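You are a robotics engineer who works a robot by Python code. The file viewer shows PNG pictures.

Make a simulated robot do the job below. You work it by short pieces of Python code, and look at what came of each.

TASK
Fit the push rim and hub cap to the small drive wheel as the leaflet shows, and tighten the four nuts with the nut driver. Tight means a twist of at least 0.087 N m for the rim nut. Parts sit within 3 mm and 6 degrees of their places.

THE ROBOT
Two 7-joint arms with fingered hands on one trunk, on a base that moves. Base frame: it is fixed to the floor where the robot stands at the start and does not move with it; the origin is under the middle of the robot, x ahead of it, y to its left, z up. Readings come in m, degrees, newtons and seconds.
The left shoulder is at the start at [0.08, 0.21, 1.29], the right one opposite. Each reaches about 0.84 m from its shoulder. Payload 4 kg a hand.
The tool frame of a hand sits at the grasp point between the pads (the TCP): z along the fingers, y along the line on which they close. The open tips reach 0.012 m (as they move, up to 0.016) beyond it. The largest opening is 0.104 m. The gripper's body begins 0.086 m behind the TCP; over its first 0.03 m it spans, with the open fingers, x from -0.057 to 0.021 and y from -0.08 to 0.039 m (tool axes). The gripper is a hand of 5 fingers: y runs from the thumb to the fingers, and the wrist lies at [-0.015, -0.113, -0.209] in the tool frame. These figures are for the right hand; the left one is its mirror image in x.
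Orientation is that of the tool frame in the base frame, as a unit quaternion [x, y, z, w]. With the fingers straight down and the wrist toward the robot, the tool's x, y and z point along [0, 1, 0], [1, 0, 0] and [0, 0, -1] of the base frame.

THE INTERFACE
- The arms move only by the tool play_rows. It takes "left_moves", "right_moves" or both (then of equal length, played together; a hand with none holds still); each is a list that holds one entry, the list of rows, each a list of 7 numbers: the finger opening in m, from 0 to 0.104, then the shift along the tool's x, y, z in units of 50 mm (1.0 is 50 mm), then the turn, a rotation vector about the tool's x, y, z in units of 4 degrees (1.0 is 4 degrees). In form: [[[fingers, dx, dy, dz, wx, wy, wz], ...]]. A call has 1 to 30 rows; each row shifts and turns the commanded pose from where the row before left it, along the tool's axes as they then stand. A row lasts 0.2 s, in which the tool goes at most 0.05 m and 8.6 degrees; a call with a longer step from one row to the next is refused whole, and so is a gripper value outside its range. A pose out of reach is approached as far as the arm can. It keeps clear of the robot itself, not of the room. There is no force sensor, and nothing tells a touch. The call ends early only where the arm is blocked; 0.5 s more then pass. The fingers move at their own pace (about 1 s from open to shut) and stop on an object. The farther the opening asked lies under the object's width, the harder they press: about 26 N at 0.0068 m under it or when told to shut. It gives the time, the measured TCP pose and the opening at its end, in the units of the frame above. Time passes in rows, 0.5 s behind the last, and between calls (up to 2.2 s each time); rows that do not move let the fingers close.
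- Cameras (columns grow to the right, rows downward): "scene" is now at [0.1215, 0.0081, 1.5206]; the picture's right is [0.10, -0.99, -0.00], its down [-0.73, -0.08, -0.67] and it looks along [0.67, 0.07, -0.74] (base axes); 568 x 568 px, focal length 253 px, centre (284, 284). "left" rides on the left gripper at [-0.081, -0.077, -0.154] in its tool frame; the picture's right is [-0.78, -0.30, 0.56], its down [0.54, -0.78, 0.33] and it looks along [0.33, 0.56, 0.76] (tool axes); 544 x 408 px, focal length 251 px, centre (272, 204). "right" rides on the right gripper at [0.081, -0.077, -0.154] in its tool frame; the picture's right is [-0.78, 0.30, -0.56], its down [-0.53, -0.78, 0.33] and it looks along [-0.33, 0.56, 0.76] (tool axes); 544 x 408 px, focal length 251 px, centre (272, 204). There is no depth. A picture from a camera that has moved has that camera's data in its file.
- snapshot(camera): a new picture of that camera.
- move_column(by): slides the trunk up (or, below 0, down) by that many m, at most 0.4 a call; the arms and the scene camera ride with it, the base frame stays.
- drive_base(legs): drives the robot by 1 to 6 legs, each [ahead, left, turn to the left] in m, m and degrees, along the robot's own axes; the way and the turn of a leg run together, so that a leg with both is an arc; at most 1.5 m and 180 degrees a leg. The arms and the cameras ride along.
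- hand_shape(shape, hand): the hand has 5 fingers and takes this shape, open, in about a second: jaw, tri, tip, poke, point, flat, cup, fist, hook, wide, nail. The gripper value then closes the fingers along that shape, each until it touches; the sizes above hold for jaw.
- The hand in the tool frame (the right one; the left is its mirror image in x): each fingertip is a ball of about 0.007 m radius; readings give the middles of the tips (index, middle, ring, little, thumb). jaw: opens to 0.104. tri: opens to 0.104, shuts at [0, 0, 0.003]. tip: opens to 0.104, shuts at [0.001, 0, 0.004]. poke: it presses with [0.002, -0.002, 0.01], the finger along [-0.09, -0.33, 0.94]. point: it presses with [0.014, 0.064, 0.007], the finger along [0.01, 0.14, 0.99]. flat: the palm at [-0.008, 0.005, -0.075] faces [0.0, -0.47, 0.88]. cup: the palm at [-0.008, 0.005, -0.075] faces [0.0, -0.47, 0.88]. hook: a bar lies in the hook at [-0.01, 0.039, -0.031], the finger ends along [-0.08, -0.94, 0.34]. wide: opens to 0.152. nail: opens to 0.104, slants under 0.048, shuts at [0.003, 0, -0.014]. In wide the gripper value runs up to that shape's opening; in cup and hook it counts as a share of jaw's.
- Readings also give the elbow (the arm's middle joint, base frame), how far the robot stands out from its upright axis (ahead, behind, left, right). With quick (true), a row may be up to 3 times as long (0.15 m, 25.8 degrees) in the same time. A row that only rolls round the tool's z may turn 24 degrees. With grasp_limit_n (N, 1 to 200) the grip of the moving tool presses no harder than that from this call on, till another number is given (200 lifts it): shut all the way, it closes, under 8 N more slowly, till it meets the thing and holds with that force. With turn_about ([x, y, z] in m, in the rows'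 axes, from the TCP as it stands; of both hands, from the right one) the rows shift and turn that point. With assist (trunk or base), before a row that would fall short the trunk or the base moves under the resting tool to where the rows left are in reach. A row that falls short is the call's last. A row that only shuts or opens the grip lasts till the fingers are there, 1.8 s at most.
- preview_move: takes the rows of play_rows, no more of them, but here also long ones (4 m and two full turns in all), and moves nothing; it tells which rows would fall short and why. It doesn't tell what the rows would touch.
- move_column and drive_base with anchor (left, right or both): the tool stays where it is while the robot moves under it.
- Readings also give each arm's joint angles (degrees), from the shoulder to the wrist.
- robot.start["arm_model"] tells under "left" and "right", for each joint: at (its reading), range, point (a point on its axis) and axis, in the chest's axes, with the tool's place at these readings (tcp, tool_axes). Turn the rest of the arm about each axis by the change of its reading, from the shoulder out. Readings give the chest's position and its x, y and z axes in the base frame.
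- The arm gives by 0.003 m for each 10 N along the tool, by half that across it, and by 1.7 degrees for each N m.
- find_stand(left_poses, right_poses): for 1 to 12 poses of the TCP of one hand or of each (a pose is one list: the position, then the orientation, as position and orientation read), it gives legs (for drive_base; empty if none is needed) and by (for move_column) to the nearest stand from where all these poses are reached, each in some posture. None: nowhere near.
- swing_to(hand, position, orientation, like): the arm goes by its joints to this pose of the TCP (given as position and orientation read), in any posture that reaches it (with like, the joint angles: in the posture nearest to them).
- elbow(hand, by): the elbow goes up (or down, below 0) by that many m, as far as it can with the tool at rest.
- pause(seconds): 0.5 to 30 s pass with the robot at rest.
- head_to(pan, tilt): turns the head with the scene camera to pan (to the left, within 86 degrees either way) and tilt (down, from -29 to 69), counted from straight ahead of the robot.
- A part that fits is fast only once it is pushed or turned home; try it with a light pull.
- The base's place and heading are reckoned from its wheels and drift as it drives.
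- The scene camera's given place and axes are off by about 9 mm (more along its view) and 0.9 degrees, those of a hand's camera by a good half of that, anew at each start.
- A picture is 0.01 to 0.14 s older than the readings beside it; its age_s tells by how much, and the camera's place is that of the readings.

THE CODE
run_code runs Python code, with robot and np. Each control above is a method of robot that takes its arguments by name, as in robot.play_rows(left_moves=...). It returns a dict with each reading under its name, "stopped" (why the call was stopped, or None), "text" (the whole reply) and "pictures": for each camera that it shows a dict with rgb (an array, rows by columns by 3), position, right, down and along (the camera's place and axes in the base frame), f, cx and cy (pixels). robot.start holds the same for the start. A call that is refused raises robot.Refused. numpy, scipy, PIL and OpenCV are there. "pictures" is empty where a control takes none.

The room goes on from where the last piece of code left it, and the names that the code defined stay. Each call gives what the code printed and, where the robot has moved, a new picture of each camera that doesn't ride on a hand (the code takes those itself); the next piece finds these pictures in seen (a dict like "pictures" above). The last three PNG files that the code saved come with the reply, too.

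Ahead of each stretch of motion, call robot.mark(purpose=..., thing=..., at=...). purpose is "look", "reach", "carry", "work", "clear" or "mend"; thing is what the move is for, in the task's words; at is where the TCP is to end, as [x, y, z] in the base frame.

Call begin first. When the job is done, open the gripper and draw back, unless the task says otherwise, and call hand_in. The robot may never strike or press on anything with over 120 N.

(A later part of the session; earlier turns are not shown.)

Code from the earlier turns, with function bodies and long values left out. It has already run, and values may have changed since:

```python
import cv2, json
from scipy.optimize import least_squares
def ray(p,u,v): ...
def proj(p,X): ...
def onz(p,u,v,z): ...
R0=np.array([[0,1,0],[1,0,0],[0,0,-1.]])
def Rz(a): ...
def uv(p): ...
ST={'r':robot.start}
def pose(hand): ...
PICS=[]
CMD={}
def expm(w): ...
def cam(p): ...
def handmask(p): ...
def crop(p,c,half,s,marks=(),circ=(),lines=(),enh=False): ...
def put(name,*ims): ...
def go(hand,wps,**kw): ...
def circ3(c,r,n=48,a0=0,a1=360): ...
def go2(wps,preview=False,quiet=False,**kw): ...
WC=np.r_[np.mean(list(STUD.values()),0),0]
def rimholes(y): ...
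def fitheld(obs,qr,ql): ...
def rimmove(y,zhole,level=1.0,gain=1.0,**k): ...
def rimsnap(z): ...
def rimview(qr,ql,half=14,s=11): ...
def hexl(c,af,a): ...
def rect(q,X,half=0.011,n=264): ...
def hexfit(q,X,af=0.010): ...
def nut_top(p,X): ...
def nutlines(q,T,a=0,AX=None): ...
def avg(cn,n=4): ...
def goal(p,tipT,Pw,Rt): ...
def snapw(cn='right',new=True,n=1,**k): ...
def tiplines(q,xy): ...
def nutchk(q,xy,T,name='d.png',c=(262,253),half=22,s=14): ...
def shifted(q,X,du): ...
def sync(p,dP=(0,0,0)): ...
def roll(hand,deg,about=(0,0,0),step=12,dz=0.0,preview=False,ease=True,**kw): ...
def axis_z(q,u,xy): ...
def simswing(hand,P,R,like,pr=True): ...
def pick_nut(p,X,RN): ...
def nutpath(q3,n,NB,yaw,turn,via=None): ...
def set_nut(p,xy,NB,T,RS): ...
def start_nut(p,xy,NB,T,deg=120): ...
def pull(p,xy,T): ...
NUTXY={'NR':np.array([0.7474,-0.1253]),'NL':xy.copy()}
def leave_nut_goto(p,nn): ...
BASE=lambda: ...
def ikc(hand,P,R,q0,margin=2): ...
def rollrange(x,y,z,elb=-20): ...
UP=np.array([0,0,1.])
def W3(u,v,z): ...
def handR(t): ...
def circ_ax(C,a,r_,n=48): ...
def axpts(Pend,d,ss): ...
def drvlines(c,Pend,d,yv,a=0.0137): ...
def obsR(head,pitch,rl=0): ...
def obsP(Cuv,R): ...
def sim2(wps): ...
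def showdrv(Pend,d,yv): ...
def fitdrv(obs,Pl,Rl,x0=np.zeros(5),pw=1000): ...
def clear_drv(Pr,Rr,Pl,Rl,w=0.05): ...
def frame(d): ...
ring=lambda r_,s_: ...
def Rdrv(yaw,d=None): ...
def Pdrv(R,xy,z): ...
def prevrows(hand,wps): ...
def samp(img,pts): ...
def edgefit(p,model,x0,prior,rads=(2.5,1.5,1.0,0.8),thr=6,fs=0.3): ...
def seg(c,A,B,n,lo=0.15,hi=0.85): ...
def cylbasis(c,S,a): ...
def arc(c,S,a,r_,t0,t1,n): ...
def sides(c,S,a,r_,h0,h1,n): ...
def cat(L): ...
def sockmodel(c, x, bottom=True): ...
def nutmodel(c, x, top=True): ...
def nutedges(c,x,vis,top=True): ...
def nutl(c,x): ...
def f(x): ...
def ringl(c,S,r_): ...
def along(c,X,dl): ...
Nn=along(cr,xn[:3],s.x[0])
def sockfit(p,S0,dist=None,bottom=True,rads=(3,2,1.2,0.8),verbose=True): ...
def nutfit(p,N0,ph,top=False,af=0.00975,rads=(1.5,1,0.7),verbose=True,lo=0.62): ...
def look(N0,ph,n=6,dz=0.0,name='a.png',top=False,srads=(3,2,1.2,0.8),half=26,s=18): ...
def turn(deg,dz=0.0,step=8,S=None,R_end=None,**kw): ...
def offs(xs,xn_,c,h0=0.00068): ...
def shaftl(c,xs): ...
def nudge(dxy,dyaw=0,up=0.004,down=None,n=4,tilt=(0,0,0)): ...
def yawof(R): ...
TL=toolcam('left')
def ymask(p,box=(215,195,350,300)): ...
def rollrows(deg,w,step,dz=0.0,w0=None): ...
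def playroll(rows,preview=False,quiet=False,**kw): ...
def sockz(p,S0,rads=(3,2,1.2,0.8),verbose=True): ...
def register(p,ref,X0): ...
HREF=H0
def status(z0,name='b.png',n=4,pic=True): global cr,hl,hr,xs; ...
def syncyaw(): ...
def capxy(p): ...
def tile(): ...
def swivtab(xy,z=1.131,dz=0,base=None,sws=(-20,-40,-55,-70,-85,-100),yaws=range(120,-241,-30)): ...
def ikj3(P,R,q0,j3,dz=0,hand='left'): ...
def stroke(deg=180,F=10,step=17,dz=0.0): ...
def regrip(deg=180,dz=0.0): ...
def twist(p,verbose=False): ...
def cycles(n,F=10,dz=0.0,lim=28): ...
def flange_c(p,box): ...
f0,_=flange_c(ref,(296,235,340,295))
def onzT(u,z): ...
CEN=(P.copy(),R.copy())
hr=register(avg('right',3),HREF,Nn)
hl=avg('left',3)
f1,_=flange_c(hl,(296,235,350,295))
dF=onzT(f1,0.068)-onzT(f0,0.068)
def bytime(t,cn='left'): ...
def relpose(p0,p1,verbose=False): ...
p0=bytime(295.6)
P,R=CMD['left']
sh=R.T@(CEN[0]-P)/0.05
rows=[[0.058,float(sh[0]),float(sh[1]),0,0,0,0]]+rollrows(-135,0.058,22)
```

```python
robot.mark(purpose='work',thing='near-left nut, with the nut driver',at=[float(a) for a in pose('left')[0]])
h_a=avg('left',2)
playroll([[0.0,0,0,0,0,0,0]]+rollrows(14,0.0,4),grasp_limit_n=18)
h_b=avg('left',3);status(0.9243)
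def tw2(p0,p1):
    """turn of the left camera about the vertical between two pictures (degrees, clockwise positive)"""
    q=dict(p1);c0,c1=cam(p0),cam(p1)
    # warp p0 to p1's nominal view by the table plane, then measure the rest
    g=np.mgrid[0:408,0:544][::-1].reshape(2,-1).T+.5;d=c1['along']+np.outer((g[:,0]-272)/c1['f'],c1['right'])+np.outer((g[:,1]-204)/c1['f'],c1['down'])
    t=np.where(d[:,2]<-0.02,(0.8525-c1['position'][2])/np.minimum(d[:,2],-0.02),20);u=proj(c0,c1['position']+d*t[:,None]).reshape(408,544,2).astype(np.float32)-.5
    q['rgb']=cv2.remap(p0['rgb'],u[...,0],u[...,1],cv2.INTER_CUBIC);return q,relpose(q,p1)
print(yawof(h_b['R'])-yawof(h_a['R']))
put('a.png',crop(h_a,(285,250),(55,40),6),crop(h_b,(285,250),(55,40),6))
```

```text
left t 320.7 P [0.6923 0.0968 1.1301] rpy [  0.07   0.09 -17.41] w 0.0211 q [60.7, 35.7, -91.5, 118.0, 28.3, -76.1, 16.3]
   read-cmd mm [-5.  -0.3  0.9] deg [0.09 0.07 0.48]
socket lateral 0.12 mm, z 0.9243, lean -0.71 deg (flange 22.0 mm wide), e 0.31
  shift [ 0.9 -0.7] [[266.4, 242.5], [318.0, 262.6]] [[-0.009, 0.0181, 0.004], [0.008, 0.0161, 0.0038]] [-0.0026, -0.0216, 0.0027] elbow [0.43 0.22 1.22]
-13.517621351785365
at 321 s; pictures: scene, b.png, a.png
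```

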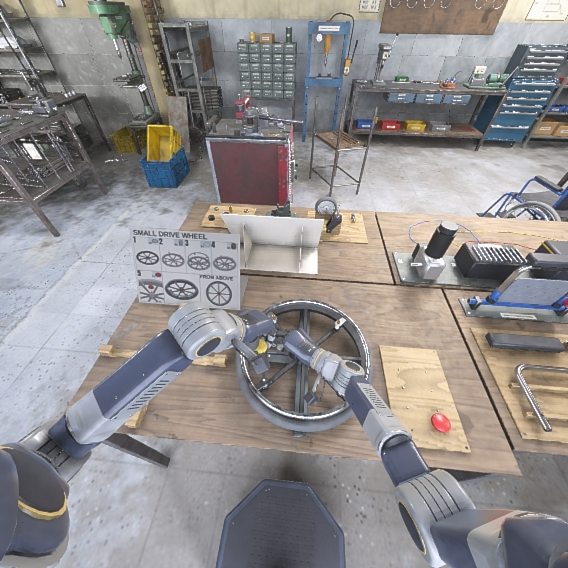

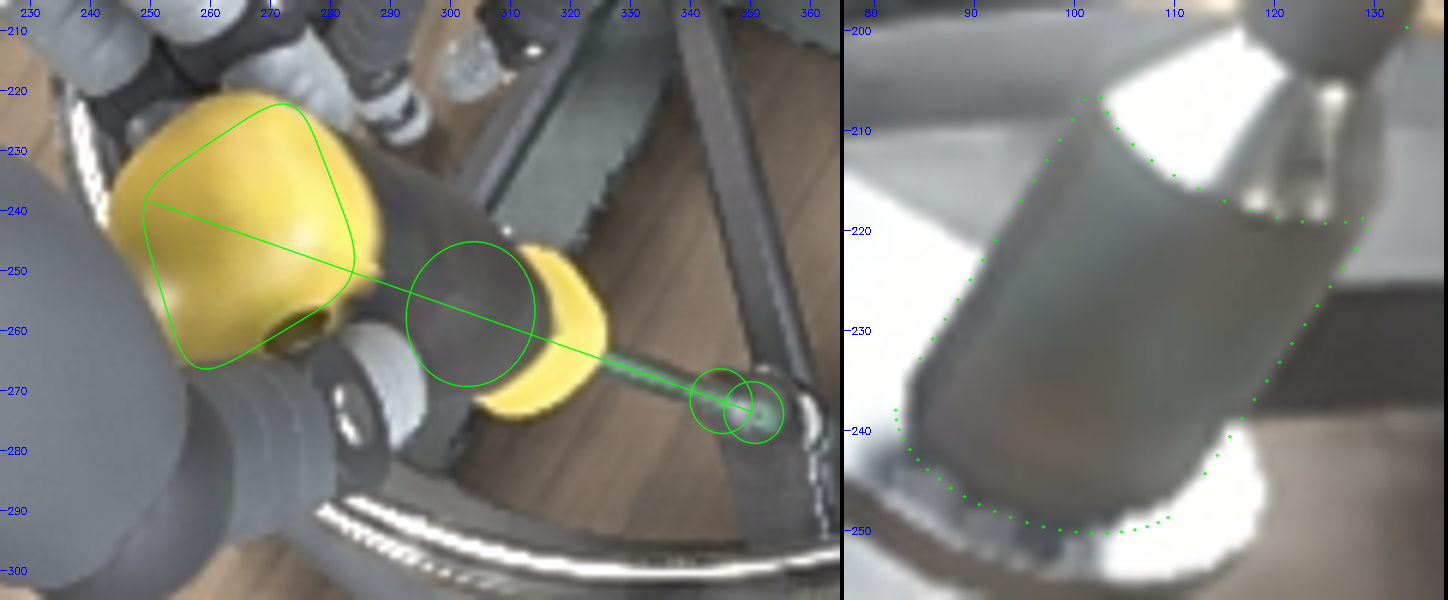

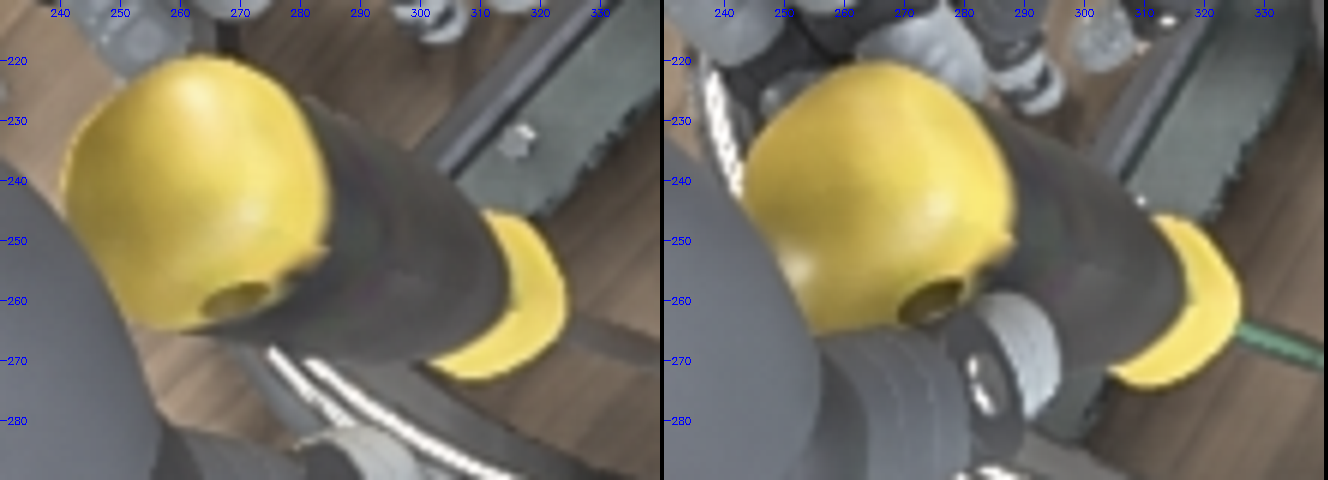

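```python
playroll(rollrows(12,0.0,4))
h_c=avg('left',3);status(0.9243,pic=False)
print(yawof(h_c['R'])-yawof(h_a['R']))
put('a.png',crop(h_a,(285,250),(50,40),5),crop(h_b,(285,250),(50,40),5),crop(h_c,(285,250),(50,40),5))
for q_ in(h_b,h_c):
    q,rp=tw2(h_a,q_);print(rp,'reading-based turn',yawof(q_['R'])-yawof(h_a['R']))
```

```text
left t 321.8 P [0.6923 0.0973 1.1301] rpy [ -0.04   0.16 -29.33] w 0.0211 q [61.4, 40.1, -90.3, 115.4, 40.6, -72.1, 3.4]
   read-cmd mm [-4.9 -0.   0.9] deg [0.04 0.16 0.56]
socket lateral 0.13 mm, z 0.9244, lean -0.82 deg (flange 20.5 mm wide), e 0.34
  shift [ 0.6 -0.8] [[266.7, 242.1], [318.5, 262.1]] [[-0.0081, 0.0178, 0.004], [0.0073, 0.0155, 0.0038]] [-0.0046, -0.0209, 0.0031] elbow [0.44 0.24 1.23]
-25.441927590133503
(array([-2.54,  3.8 , -2.1 ]), array([-0.107, -0.032, -0.07 ]), 494, 1.07) reading-based turn -13.517621351785365
(array([-1.97,  3.51, -0.4 ]), array([-0.007,  0.065, -0.109]), 507, 3.07) reading-based turn -25.441927590133503
at 322 s; pictures: scene, a.png
```

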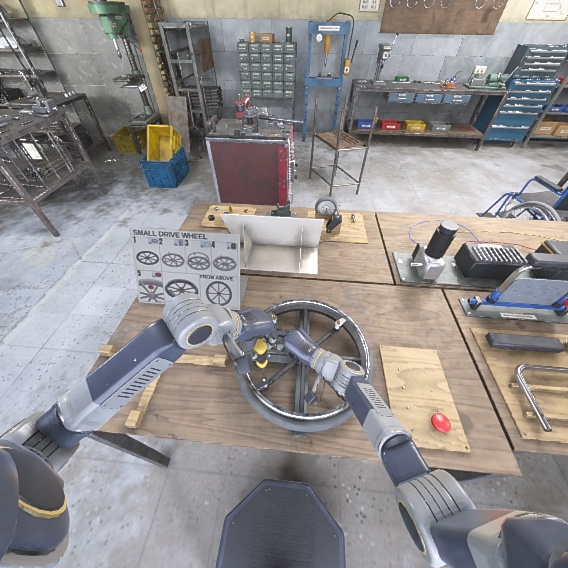

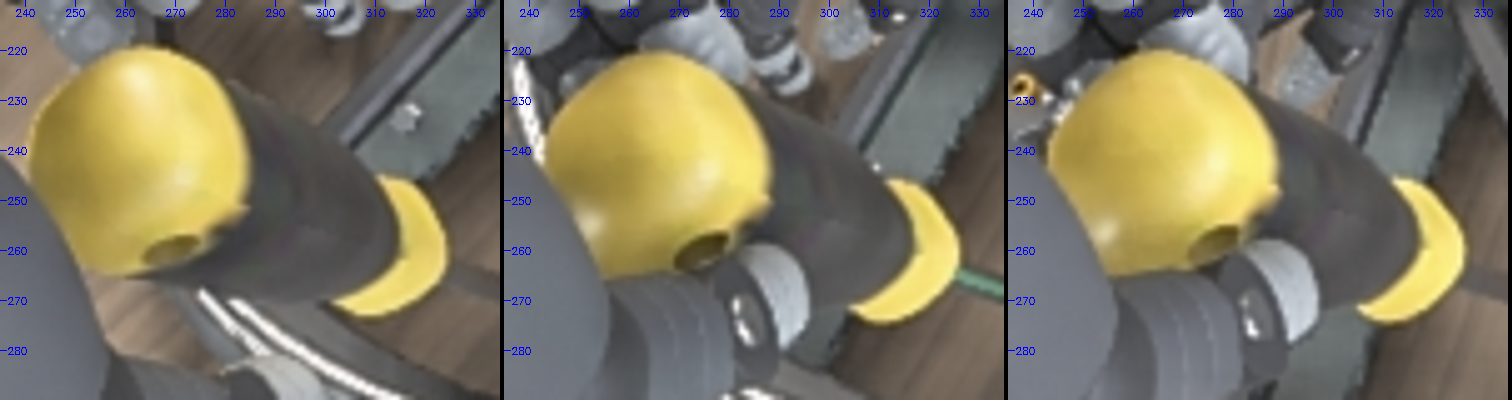

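```python
playroll(rollrows(-15,0.0,7.5),quiet=True);syncyaw()
P,R=CMD['left']
robot.mark(purpose='clear',thing='near-left nut',at=[float(a) for a in P+UP*0.03])
go('left',[dict(P=P+UP*0.012,n=3),dict(P=P+UP*0.03,n=2)])
hr=register(avg('right',6),HREF,Nn);hl=avg('left',3);cr=cam(hr)
put('a.png',crop(hr,(115,215),(45,50),10),crop(hl,(300,255),(65,45),6));print(ST['r']['left_fingertips'])
```

```text
left t 324.8 P [0.6927 0.0975 1.1598] rpy [  0.21   0.27 -14.95] w 0.0209 q [54.5, 38.5, -84.8, 120.9, 29.4, -82.6, 21.6]
   read-cmd mm [-4.7  0.5  0.6] deg [ 0.27  0.21 -0.41]
[[-0.0084, 0.0169, 0.0039], [0.0077, 0.0162, 0.0041], [0.0247, -0.0056, -0.0663], [0.0369, -0.0058, -0.07], [-0.0002, -0.0207, 0.0025]]
at 325 s; pictures: scene, a.png
```

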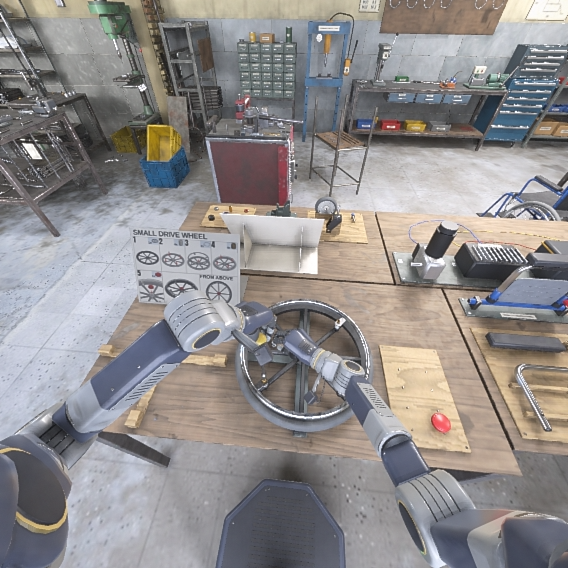

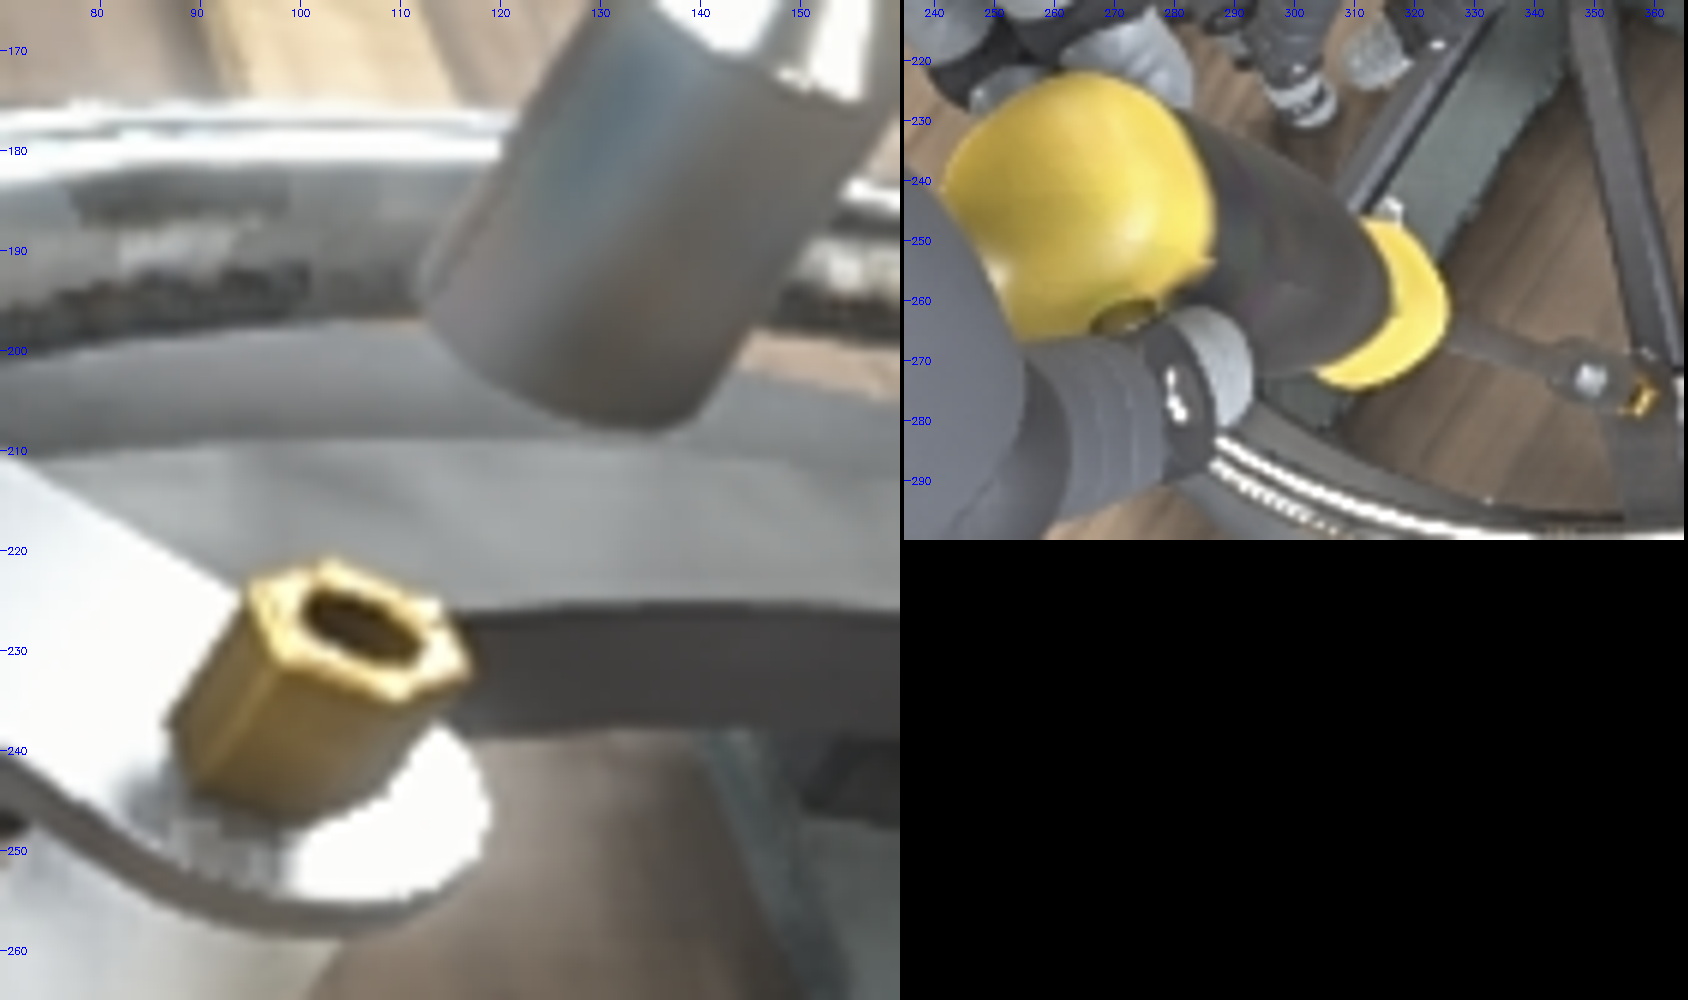

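```python
xe,ye=nutfit(hr,np.r_[Nn[:2],0.9343],np.radians(-45),top=True,rads=(1.0,0.7,0.6))
xs,ys=sockfit(hr,np.r_[Nn[:2],0.9542],rads=(4,3,2,1.2,0.8))
put('a.png',crop(hr,(115,215),(45,50),10,lines=nutl(cr,xe)+[proj(cr,circ3(np.r_[xe[:2],0.9238],0.0045,30))],circ=[(a,0.1) for a in sockmodel(cr,xs)[0]]),crop(hl,(350,274),(16,16),24,lines=drvlines(TL,np.array([0.001,0.000,-0.0245]),np.array([0,0,1.]),np.array([0,1.,0]),0.0143)))
print(yawof(pose('left')[1]),pose('left')[0])
```

```text
nut lateral -0.02 mm, top z 0.9341, phase -37.5, AF 9.80, e 0.21
socket lateral 0.20 mm, z 0.9544, tilt -0.38 deg, r 7.53, len 22.08, e 0.38
-14.953656234758487 [0.6927 0.0975 1.1598]
at 325 s; pictures: a.png
```

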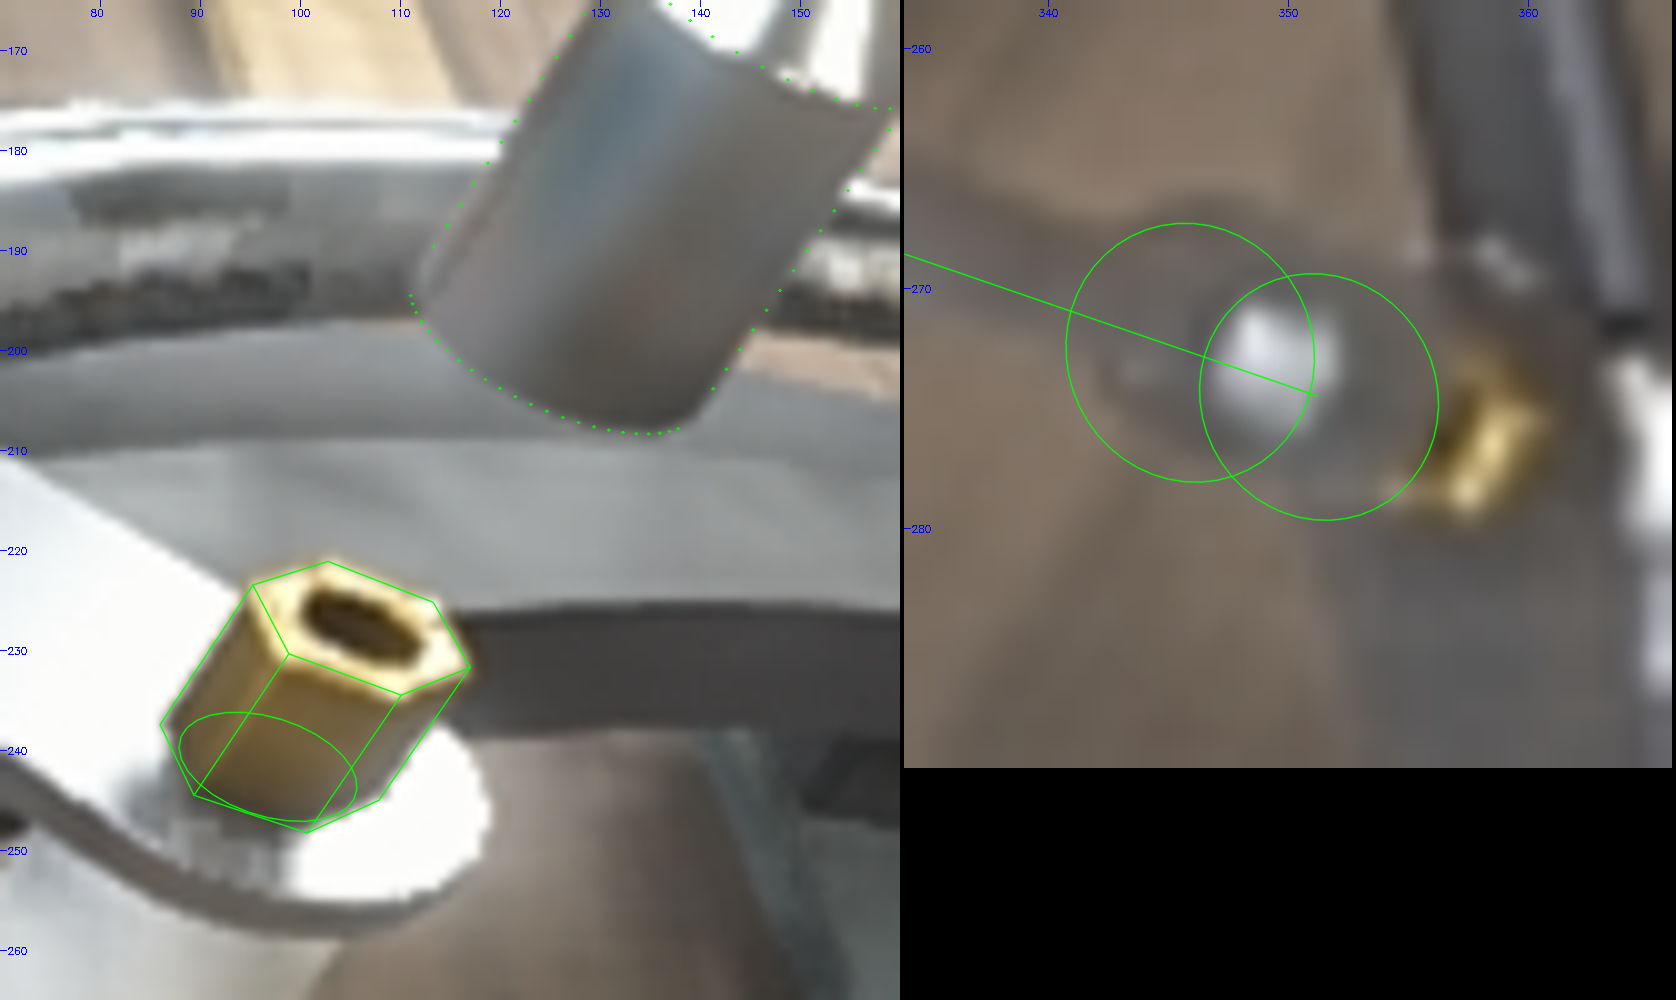

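```python
def tab2(du,dv,z=1.13,sws=(-45,-60,-75,-90),yaws=range(70,-181,-30)):
    """nut at (du,dv) from the base's centre, table axes; yaw counted from the line shoulder-nut"""
    b=BASE();xy=W3(b[0]+du,b[1]+dv,0)[:2];az=np.degrees(np.arctan2(dv-0.21,du-0.08))+13;print('nut',du,dv,'dist %.3f az %.0f'%(np.hypot(du-0.08,dv-0.21),az))
    for j3 in sws:
        q0,e=ikj3(np.r_[xy,z],Rz(az)@R0,np.array([az+20,30,j3,110,0,-80,20.]),j3);out={}
        for sg in(1,-1):
            q=q0.copy()
            for k in range(0,sg*190,sg*10):
                q,e=ikj3(np.r_[xy,z],Rz(az+k)@R0,q,j3);out[k]=(q.copy(),e)
        print(' J3',j3,' '.join('%d:(%d,%d,%d,%d)%s'%(y_,out[y_][0][0],out[y_][0][3],out[y_][0][5],out[y_][0][6],'!' if out[y_][1]>1 else '') for y_ in yaws))
tab2(0.4175,0.096);tab2(0.42,-0.133);tab2(0.507,0.21);tab2(0.507,0.096);tab2(0.55,0.15)
```

```text
nut 0.4175 0.096 dist 0.356 az -6
 J3 -45 70:(-2,102,-121,82) 40:(7,113,-101,50) 10:(21,118,-87,14) -20:(32,115,-87,-18) -50:(35,105,-94,-43) -80:(30,91,-102,-66) -110:(22,78,-113,-89) -140:(12,68,-124,-113) -170:(3,64,-133,-140)
 J3 -60 70:(8,102,-123,91) 40:(19,113,-103,55) 10:(34,118,-87,17) -20:(45,115,-86,-14) -50:(45,105,-89,-38) -80:(39,91,-95,-62) -110:(29,78,-105,-87) -140:(18,68,-116,-111) -170:(9,64,-127,-136)
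 J3 -75 70:(15,102,-124,104) 40:(29,113,-105,64) 10:(46,118,-88,23) -20:(55,115,-82,-7) -50:(53,105,-80,-32) -80:(45,91,-84,-60) -110:(33,78,-95,-86) -140:(22,68,-108,-110) -170:(13,64,-119,-134)
 J3 -90 70:(85,102,-70,47) 40:(80,113,-71,13) 10:(85,118,-79,-18) -20:(103,115,-93,-62) -50:(120,105,-109,-101) -80:(129,91,-118,-133) -110:(133,78,-120,-158) -140:(132,68,-120,-181) -170:(128,64,-116,-204)
nut 0.42 -0.133 dist 0.483 az -32
 J3 -45 70:(-33,71,-110,90) 40:(-24,85,-95,60) 10:(-14,91,-81,27) -20:(-7,87,-75,-7) -50:(-6,75,-79,-41) -80:(-12,56,-89,-73) -110:(-22,34,-102,-104) -140:(-38,3,-109,-142) -170:(-47,-7,-111,-172)!
 J3 -60 70:(-27,71,-110,98) 40:(-16,85,-95,68) 10:(-6,91,-79,35) -20:(0,87,-71,0) -50:(0,75,-72,-37) -80:(-7,56,-83,-71) -110:(-19,34,-97,-104) -140:(-38,3,-109,-142) -170:(-48,-7,-112,-173)!
 J3 -75 70:(-23,71,-107,107) 40:(-11,85,-93,79) 10:(0,91,-76,46) -20:(6,87,-63,7) -50:(4,75,-63,-34) -80:(-4,56,-75,-71) -110:(-18,34,-93,-104) -140:(-37,3,-109,-142) -170:(-48,-7,-113,-173)!
 J3 -90 70:(-21,71,-102,117) 40:(-9,85,-88,91) 10:(1,91,-69,59) -20:(8,87,-53,17) -50:(6,75,-52,-32) -80:(-3,56,-68,-74) -110:(-17,34,-89,-106) -140:(-37,3,-108,-142) -170:(-49,-7,-114,-173)!
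nut 0.507 0.21 dist 0.427 az 13
 J3 -45 70:(14,87,-116,87) 40:(23,99,-99,56) 10:(34,104,-85,23) -20:(43,101,-81,-10) -50:(45,90,-86,-40) -80:(40,74,-95,-68) -110:(32,58,-106,-95) -140:(21,44,-118,-123) -170:(13,37,-126,-152)
 J3 -60 70:(22,87,-117,96) 40:(32,99,-101,64) 10:(45,104,-85,30) -20:(53,101,-78,-3) -50:(53,90,-79,-35) -80:(47,74,-87,-65) -110:(37,58,-100,-93) -140:(25,44,-112,-121) -170:(16,37,-121,-149)
 J3 -75 70:(28,87,-116,108) 40:(39,99,-101,76) 10:(52,104,-83,41) -20:(60,101,-71,5) -50:(59,90,-69,-30) -80:(51,74,-78,-64) -110:(40,58,-92,-94) -140:(28,44,-107,-121) -170:(18,37,-117,-148)
 J3 -90 70:(30,87,-110,121) 40:(42,99,-97,91) 10:(55,104,-77,57) -20:(63,101,-60,18) -50:(61,90,-56,-26) -80:(53,74,-67,-66) -110:(41,58,-84,-96) -140:(28,44,-101,-123) -170:(19,37,-112,-148)
nut 0.507 0.096 dist 0.442 az -2
 J3 -45 70:(-1,83,-115,88) 40:(7,95,-98,57) 10:(18,101,-84,24) -20:(27,97,-80,-9) -50:(28,86,-84,-40) -80:(23,70,-93,-69) -110:(14,52,-105,-97) -140:(4,37,-116,-126) -170:(-4,29,-123,-156)
 J3 -60 70:(6,83,-115,97) 40:(16,95,-99,66) 10:(28,101,-84,32) -20:(36,97,-76,-2) -50:(36,86,-77,-35) -80:(29,70,-86,-67) -110:(19,52,-99,-96) -140:(7,37,-112,-125) -170:(-2,29,-120,-154)
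 J3 -75 70:(11,83,-113,108) 40:(23,95,-99,77) 10:(35,101,-81,43) -20:(43,97,-69,6) -50:(42,86,-67,-31) -80:(34,70,-77,-66) -110:(22,52,-92,-96) -140:(9,37,-107,-125) -170:(0,29,-116,-153)
 J3 -90 70:(13,83,-108,120) 40:(25,95,-94,91) 10:(38,101,-75,58) -20:(45,97,-58,18) -50:(44,86,-54,-27) -80:(35,70,-67,-68) -110:(23,52,-85,-98) -140:(9,37,-102,-126) -170:(0,29,-112,-153)
nut 0.55 0.15 dist 0.474 az 6
 J3 -45 70:(4,75,-111,89) 40:(13,88,-96,59) 10:(24,94,-82,26) -20:(31,90,-77,-7) -50:(32,78,-80,-41) -80:(27,60,-90,-71) -110:(17,40,-103,-102) -140:(4,17,-112,-135) -170:(-9,-4,-113,-171)
 J3 -60 70:(11,75,-111,98) 40:(21,88,-96,68) 10:(32,94,-81,35) -20:(40,90,-72,0) -50:(39,78,-73,-36) -80:(32,60,-83,-70) -110:(20,40,-98,-101) -140:(6,17,-110,-134) -170:(-9,-4,-114,-171)
 J3 -75 70:(16,75,-109,108) 40:(27,88,-95,79) 10:(39,94,-77,46) -20:(45,90,-65,8) -50:(44,78,-64,-33) -80:(36,60,-75,-70) -110:(22,40,-92,-102) -140:(7,17,-108,-134) -170:(-9,-4,-114,-171)
 J3 -90 70:(17,75,-103,118) 40:(29,88,-90,91) 10:(41,94,-71,59) -20:(47,90,-54,18) -50:(46,78,-53,-31) -80:(37,60,-67,-72) -110:(23,40,-87,-103) -140:(7,17,-105,-135) -170:(-9,-4,-115,-171)
at 325 s; pictures: none, as the robot has not moved
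```

```python
TPL=dict(hl=hl,hr=hr,xs=xs.copy(),xe=xe.copy(),cmd=CMD['left'],yaw=yawof(CMD['left'][1]))
SL=np.array([0.001,0.0,0.2055]);dL=np.array([0,0,1.]);DONE={'NL':dict(nut=xe.copy(),turned=1685)}
dN=np.r_[NUTXY['NR']-NUTXY['NL'],0]
P,R=CMD['left'];R1=Rz(-6)@R0;S1=P+R@SL+dN+UP*0.0054
Pr1=CMD['right'][0]+dN+UP*0.008
wps=[dict(left=dict(P=P+dN*0.15+UP*0.008),right=dict(P=CMD['right'][0]+dN*0.2+UP*0.012),n=2),dict(left=dict(P=S1-R1@SL-dN*0.1+UP*0.003,R=R1),right=dict(P=Pr1+UP*0.004-dN*0.08),n=6),dict(left=dict(P=S1-R1@SL),right=dict(P=Pr1),n=2)]
r=go2(wps,preview=True)
if 'every row' in r['text']:
    robot.mark(purpose='carry',thing='nut driver onto the near-right nut',at=[float(a) for a in S1-R1@SL])
    go2(wps)
    hr=avg('right',6);hl=avg('left',6);cr=cam(hr)
    put('a.png',crop(hr,(272,204),(272,204),2));put('b.png',crop(hr,proj(cr,np.r_[NUTXY['NR'],0.948]),(45,50),9),crop(hl,(352,274),(16,16),20),crop(TPL['hl'],(352,274),(16,16),20))
```

```text
10 every row is in reach
left fingertips at the last pose, as now bent (base frame): [[0.761, -0.136, 1.161], [0.762, -0.12, 1.161], [0.743, -0.101, 1.231], [0.743, -0.089, 1.235], [0.724, -0.124, 1.162]]
right fingertips at the last pose, as now bent (base frame): [[0.852, -0.117, 0.973], [0.868, -0.123, 0.973], [0.864, -0.178, 1.004], [0.874, -0.188, 1.008], [0.854, -0.135, 0.959]]
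left t 328.0 P [ 0.744  -0.126   1.1656] rpy [ 0.17 -0.15 -6.16] w 0.0209 q [-8.3, 51.3, -68.1, 93.5, 15.8, -92.6, 60.9]
right t 328.0 P [ 0.856  -0.1264  0.9692] rpy [ -0.21 -43.72  69.47] w 0.0063 q [33.7, 21.3, -17.5, 40.2, 95.4, -74.2, -118.3]
at 328 s; pictures: scene, a.png
```

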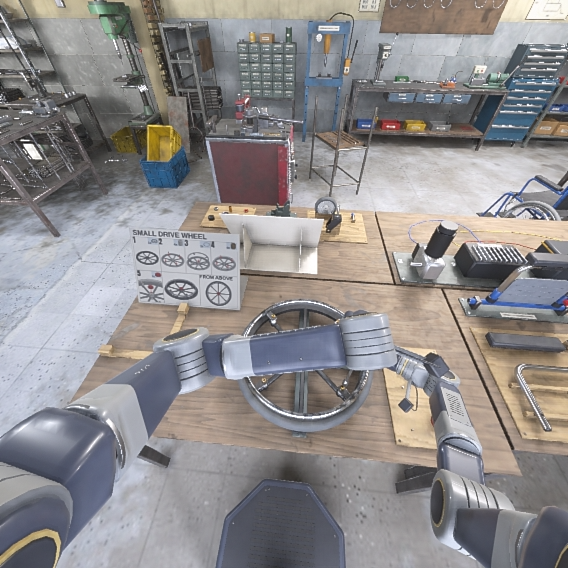

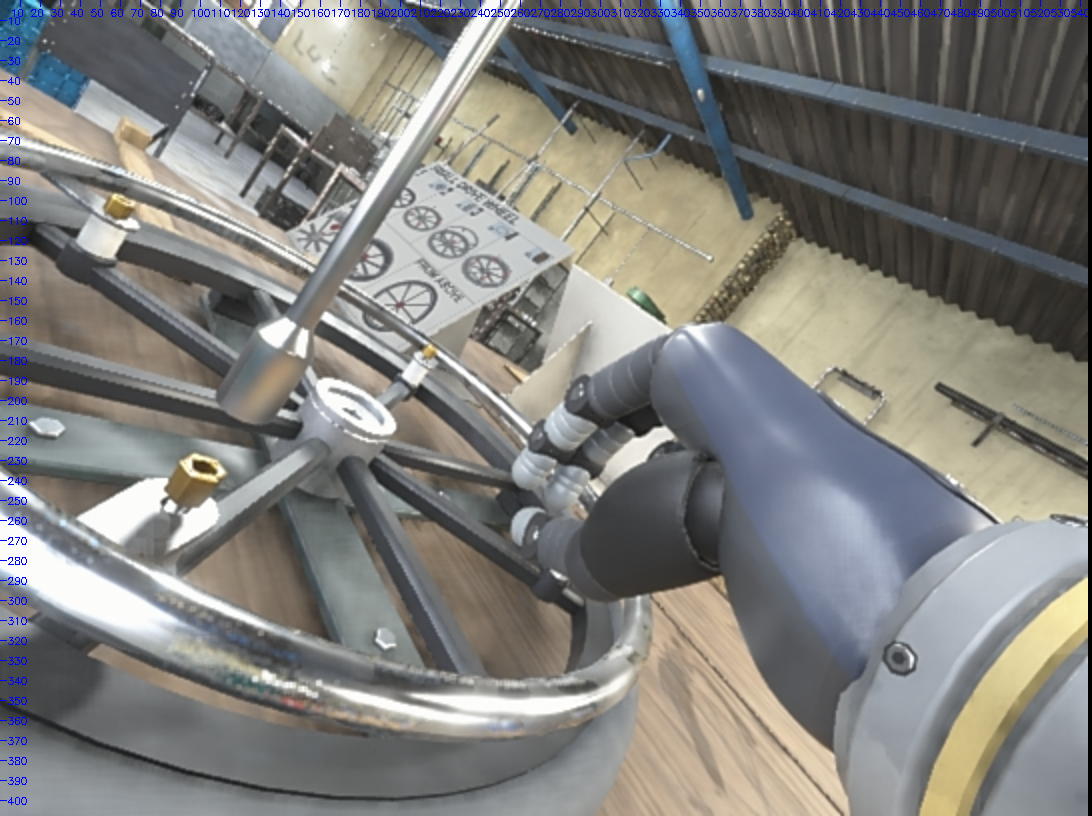

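```python
def findnut(p,X0,verbose=True):
    """nut with its top in view: start from the brass blob, try all angles"""
    c=cam(p);u0=proj(c,X0-UP*0.005);im=p['rgb'].astype(float);s=(im[...,0]-im[...,2])/(im[...,0]+20)
    m=(s>0.33).astype(np.uint8);m=cv2.morphologyEx(m,cv2.MORPH_CLOSE,np.ones((5,5),np.uint8));k,lab,st,ce=cv2.connectedComponentsWithStats(m)
    i=min([j for j in range(1,k) if 150<st[j,4]<900],key=lambda j:np.linalg.norm(ce[j]-u0))
    pts=np.argwhere(lab==i)[:,::-1].astype(np.int32);M=cv2.moments(cv2.convexHull(pts));cc=np.array([M['m10'],M['m01']])/M['m00']+.5
    N0=onz(c,*cc,X0[2]-0.005)+UP*0.005;img=cv2.GaussianBlur(p['rgb'].astype(np.float32),(0,0),0.5);best=[]
    v,l,_=cylbasis(c,N0,UP)
    for ph in np.radians(np.arange(-60,0,4)):
        vis=nutmodel(c,np.r_[N0,ph,0.0098,0.0101])[2]
        for a in np.arange(-8,9,2)*1e-4:
            for b in np.arange(-12,13,3)*1e-4:
                x=np.r_[N0+l*a+UP*b,ph,0.0098,0.0101];P,N=nutedges(c,x,vis);g=np.linalg.norm(samp(img,P+0.5*N)-samp(img,P-0.5*N),axis=-1)
                best.append((np.minimum(g,50).mean(),x))
    x=max(best,key=lambda t:t[0])[1];N1=onz(c,*proj(c,x[:3]),X0[2])
    return nutfit(p,N1,x[3],top=True,rads=(0.8,0.7,0.6),verbose=verbose)[0]
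xn=findnut(hr,np.r_[NUTXY['NR'],0.9393]);Nn=xn[:3].copy();print(Nn)
xs,ys=sockfit(hr,Nn+UP*0.0203,rads=(5,3,2,1.2,0.8))
put('a.png',crop(hr,proj(cr,Nn+UP*0.01),(40,45),10,lines=nutl(cr,xn),circ=[(a,0.1) for a in sockmodel(cr,xs)[0]]))
put('b.png',crop(hl,(352,274),(16,16),24),crop(TPL['hl'],(352,274),(16,16),24))
```

```text
nut lateral 0.24 mm, top z 0.9390, phase -24.6, AF 9.87, e 0.24
[ 0.7473 -0.1242  0.939 ]
socket lateral -0.35 mm, z 0.9605, tilt 1.09 deg, r 7.71, len 22.28, e 0.48
at 328 s; pictures: a.png, b.png
```

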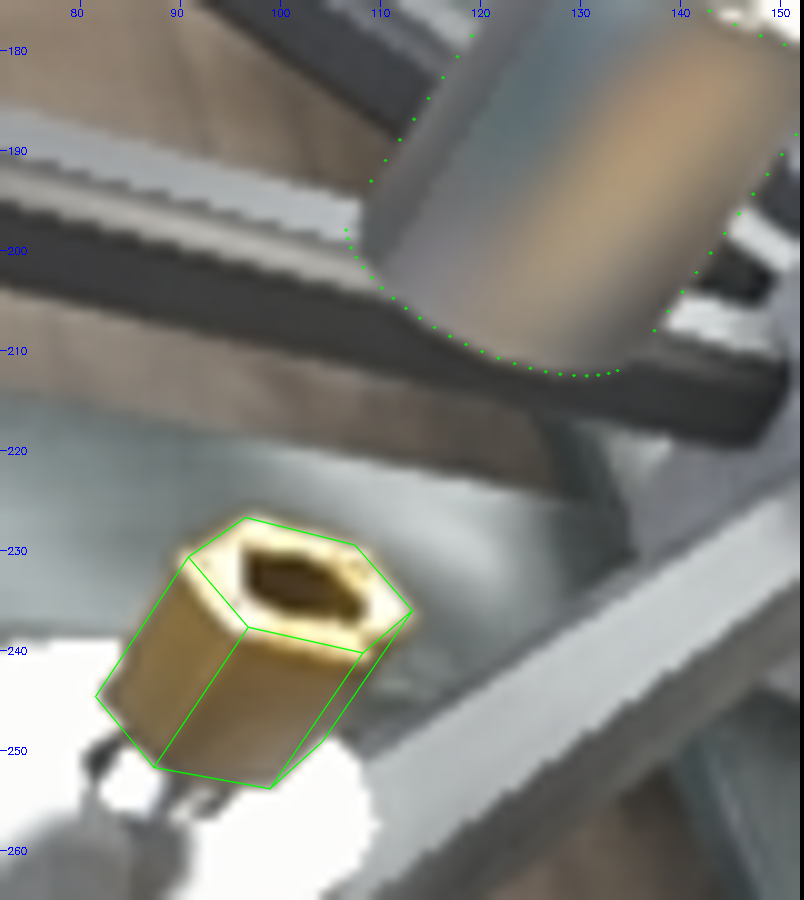

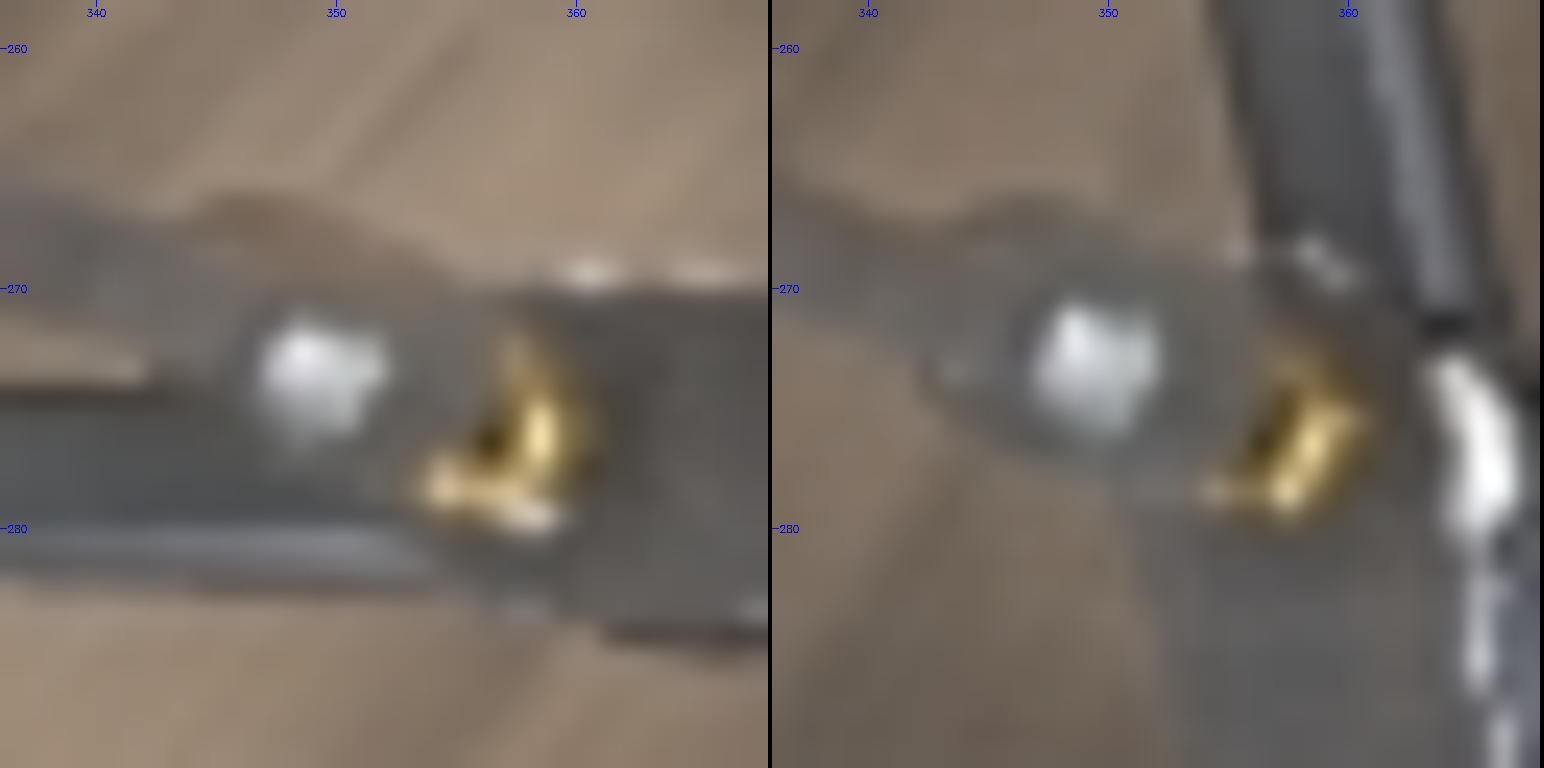

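```python
HREF=hr;v_,l_,_=cylbasis(cr,Nn,UP)
P,R=CMD['left'];R1=Rz(6)@R;S=P+R@SL+l_*0.0002
robot.mark(purpose='work',thing='near-right nut, with the nut driver',at=[float(a) for a in S-R1@SL-UP*0.033])
go('left',[dict(P=S-R1@SL-UP*0.017,R=R1,n=3),dict(P=S-R1@SL-UP*0.0228,n=4)])
def look(ph,dz=-0.001,n=6):
    global hr,cr
    hr=register(avg('right',n),HREF,Nn);cr=cam(hr)
    xs,y=sockfit(hr,Nn+UP*dz,rads=(3,2,1.2,0.8));xz,yz=sockz(hr,Nn+UP*y[1]+UP*dz,rads=(1.2,0.8));xn_,yn=nutfit(hr,Nn,ph)
    put('a.png',crop(hr,proj(cr,Nn-UP*0.001),(26,26),16,lines=nutl(cr,xn_),circ=[(a,0.1) for a in sockmodel(cr,xs)[0]]),crop(hr,proj(cr,Nn-UP*0.001),(26,26),16))
    print('  socket-nut: lateral %.2f mm, apparent height %.2f mm'%((y[0]-yn[0])*1e3,(xs[2]-xn_[2])*1e3));return xs,xn_,offs(xs,xn_,cr)
xs,xn2,e_=look(xn[3])
```

```text
left t 329.6 P [ 0.746  -0.1261  1.1436] rpy [ 0.08 -0.08 -0.32] w 0.0211 q [-10.3, 49.1, -68.5, 90.4, 11.8, -93.0, 66.5]
   read-cmd mm [-5.2  0.2  1.8] deg [ 0.08 -0.08 -0.32]
socket lateral -0.40 mm, z 0.9388, tilt -0.69 deg, r 7.57, len 22.13, e 0.41
socket lateral -0.41 mm, z 0.9384, lean -0.71 deg (flange 18.0 mm wide), e 0.39
nut lateral 0.09 mm, top z 0.9388, phase -24.4, AF 9.74, e 0.23
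  socket-nut: lateral -0.49 mm, apparent height -0.08 mm
  if touching: lateral -0.49 radial 1.16 mm
at 330 s; pictures: scene, a.png
```

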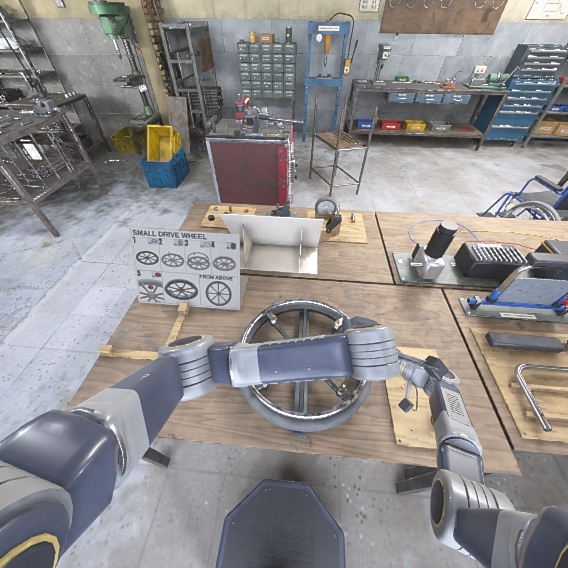

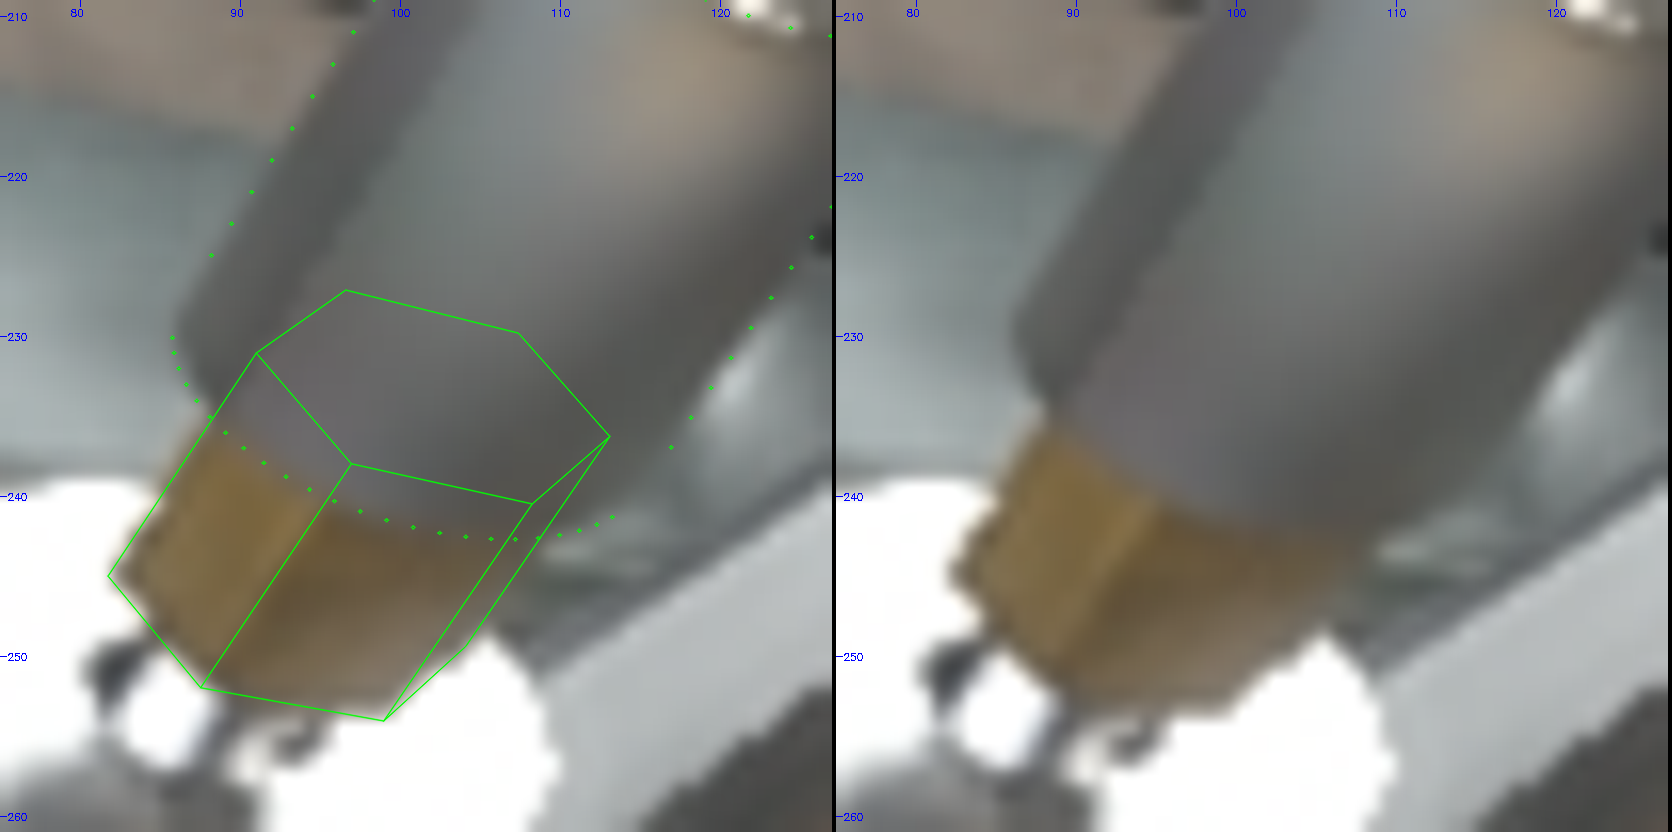

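```python
go('left',[dict(P=CMD['left'][0]-UP*0.0025,n=3)])
xs,xn2,e_=look(xn[3],dz=-0.0012)
```

```text
left t 330.5 P [ 0.746  -0.126   1.1434] rpy [ 0.08 -0.08 -0.32] w 0.0211 q [-10.2, 49.0, -68.4, 90.4, 11.8, -92.9, 66.4]
   read-cmd mm [-5.2  0.3  4.1] deg [ 0.08 -0.08 -0.32]
socket lateral -0.36 mm, z 0.9387, tilt -0.64 deg, r 7.58, len 22.17, e 0.41
socket lateral -0.38 mm, z 0.9383, lean -0.71 deg (flange 18.2 mm wide), e 0.42
nut lateral 0.12 mm, top z 0.9388, phase -20.7, AF 9.85, e 0.32
  socket-nut: lateral -0.49 mm, apparent height -0.04 mm
  if touching: lateral -0.49 radial 1.10 mm
at 330 s; pictures: scene, a.png
```

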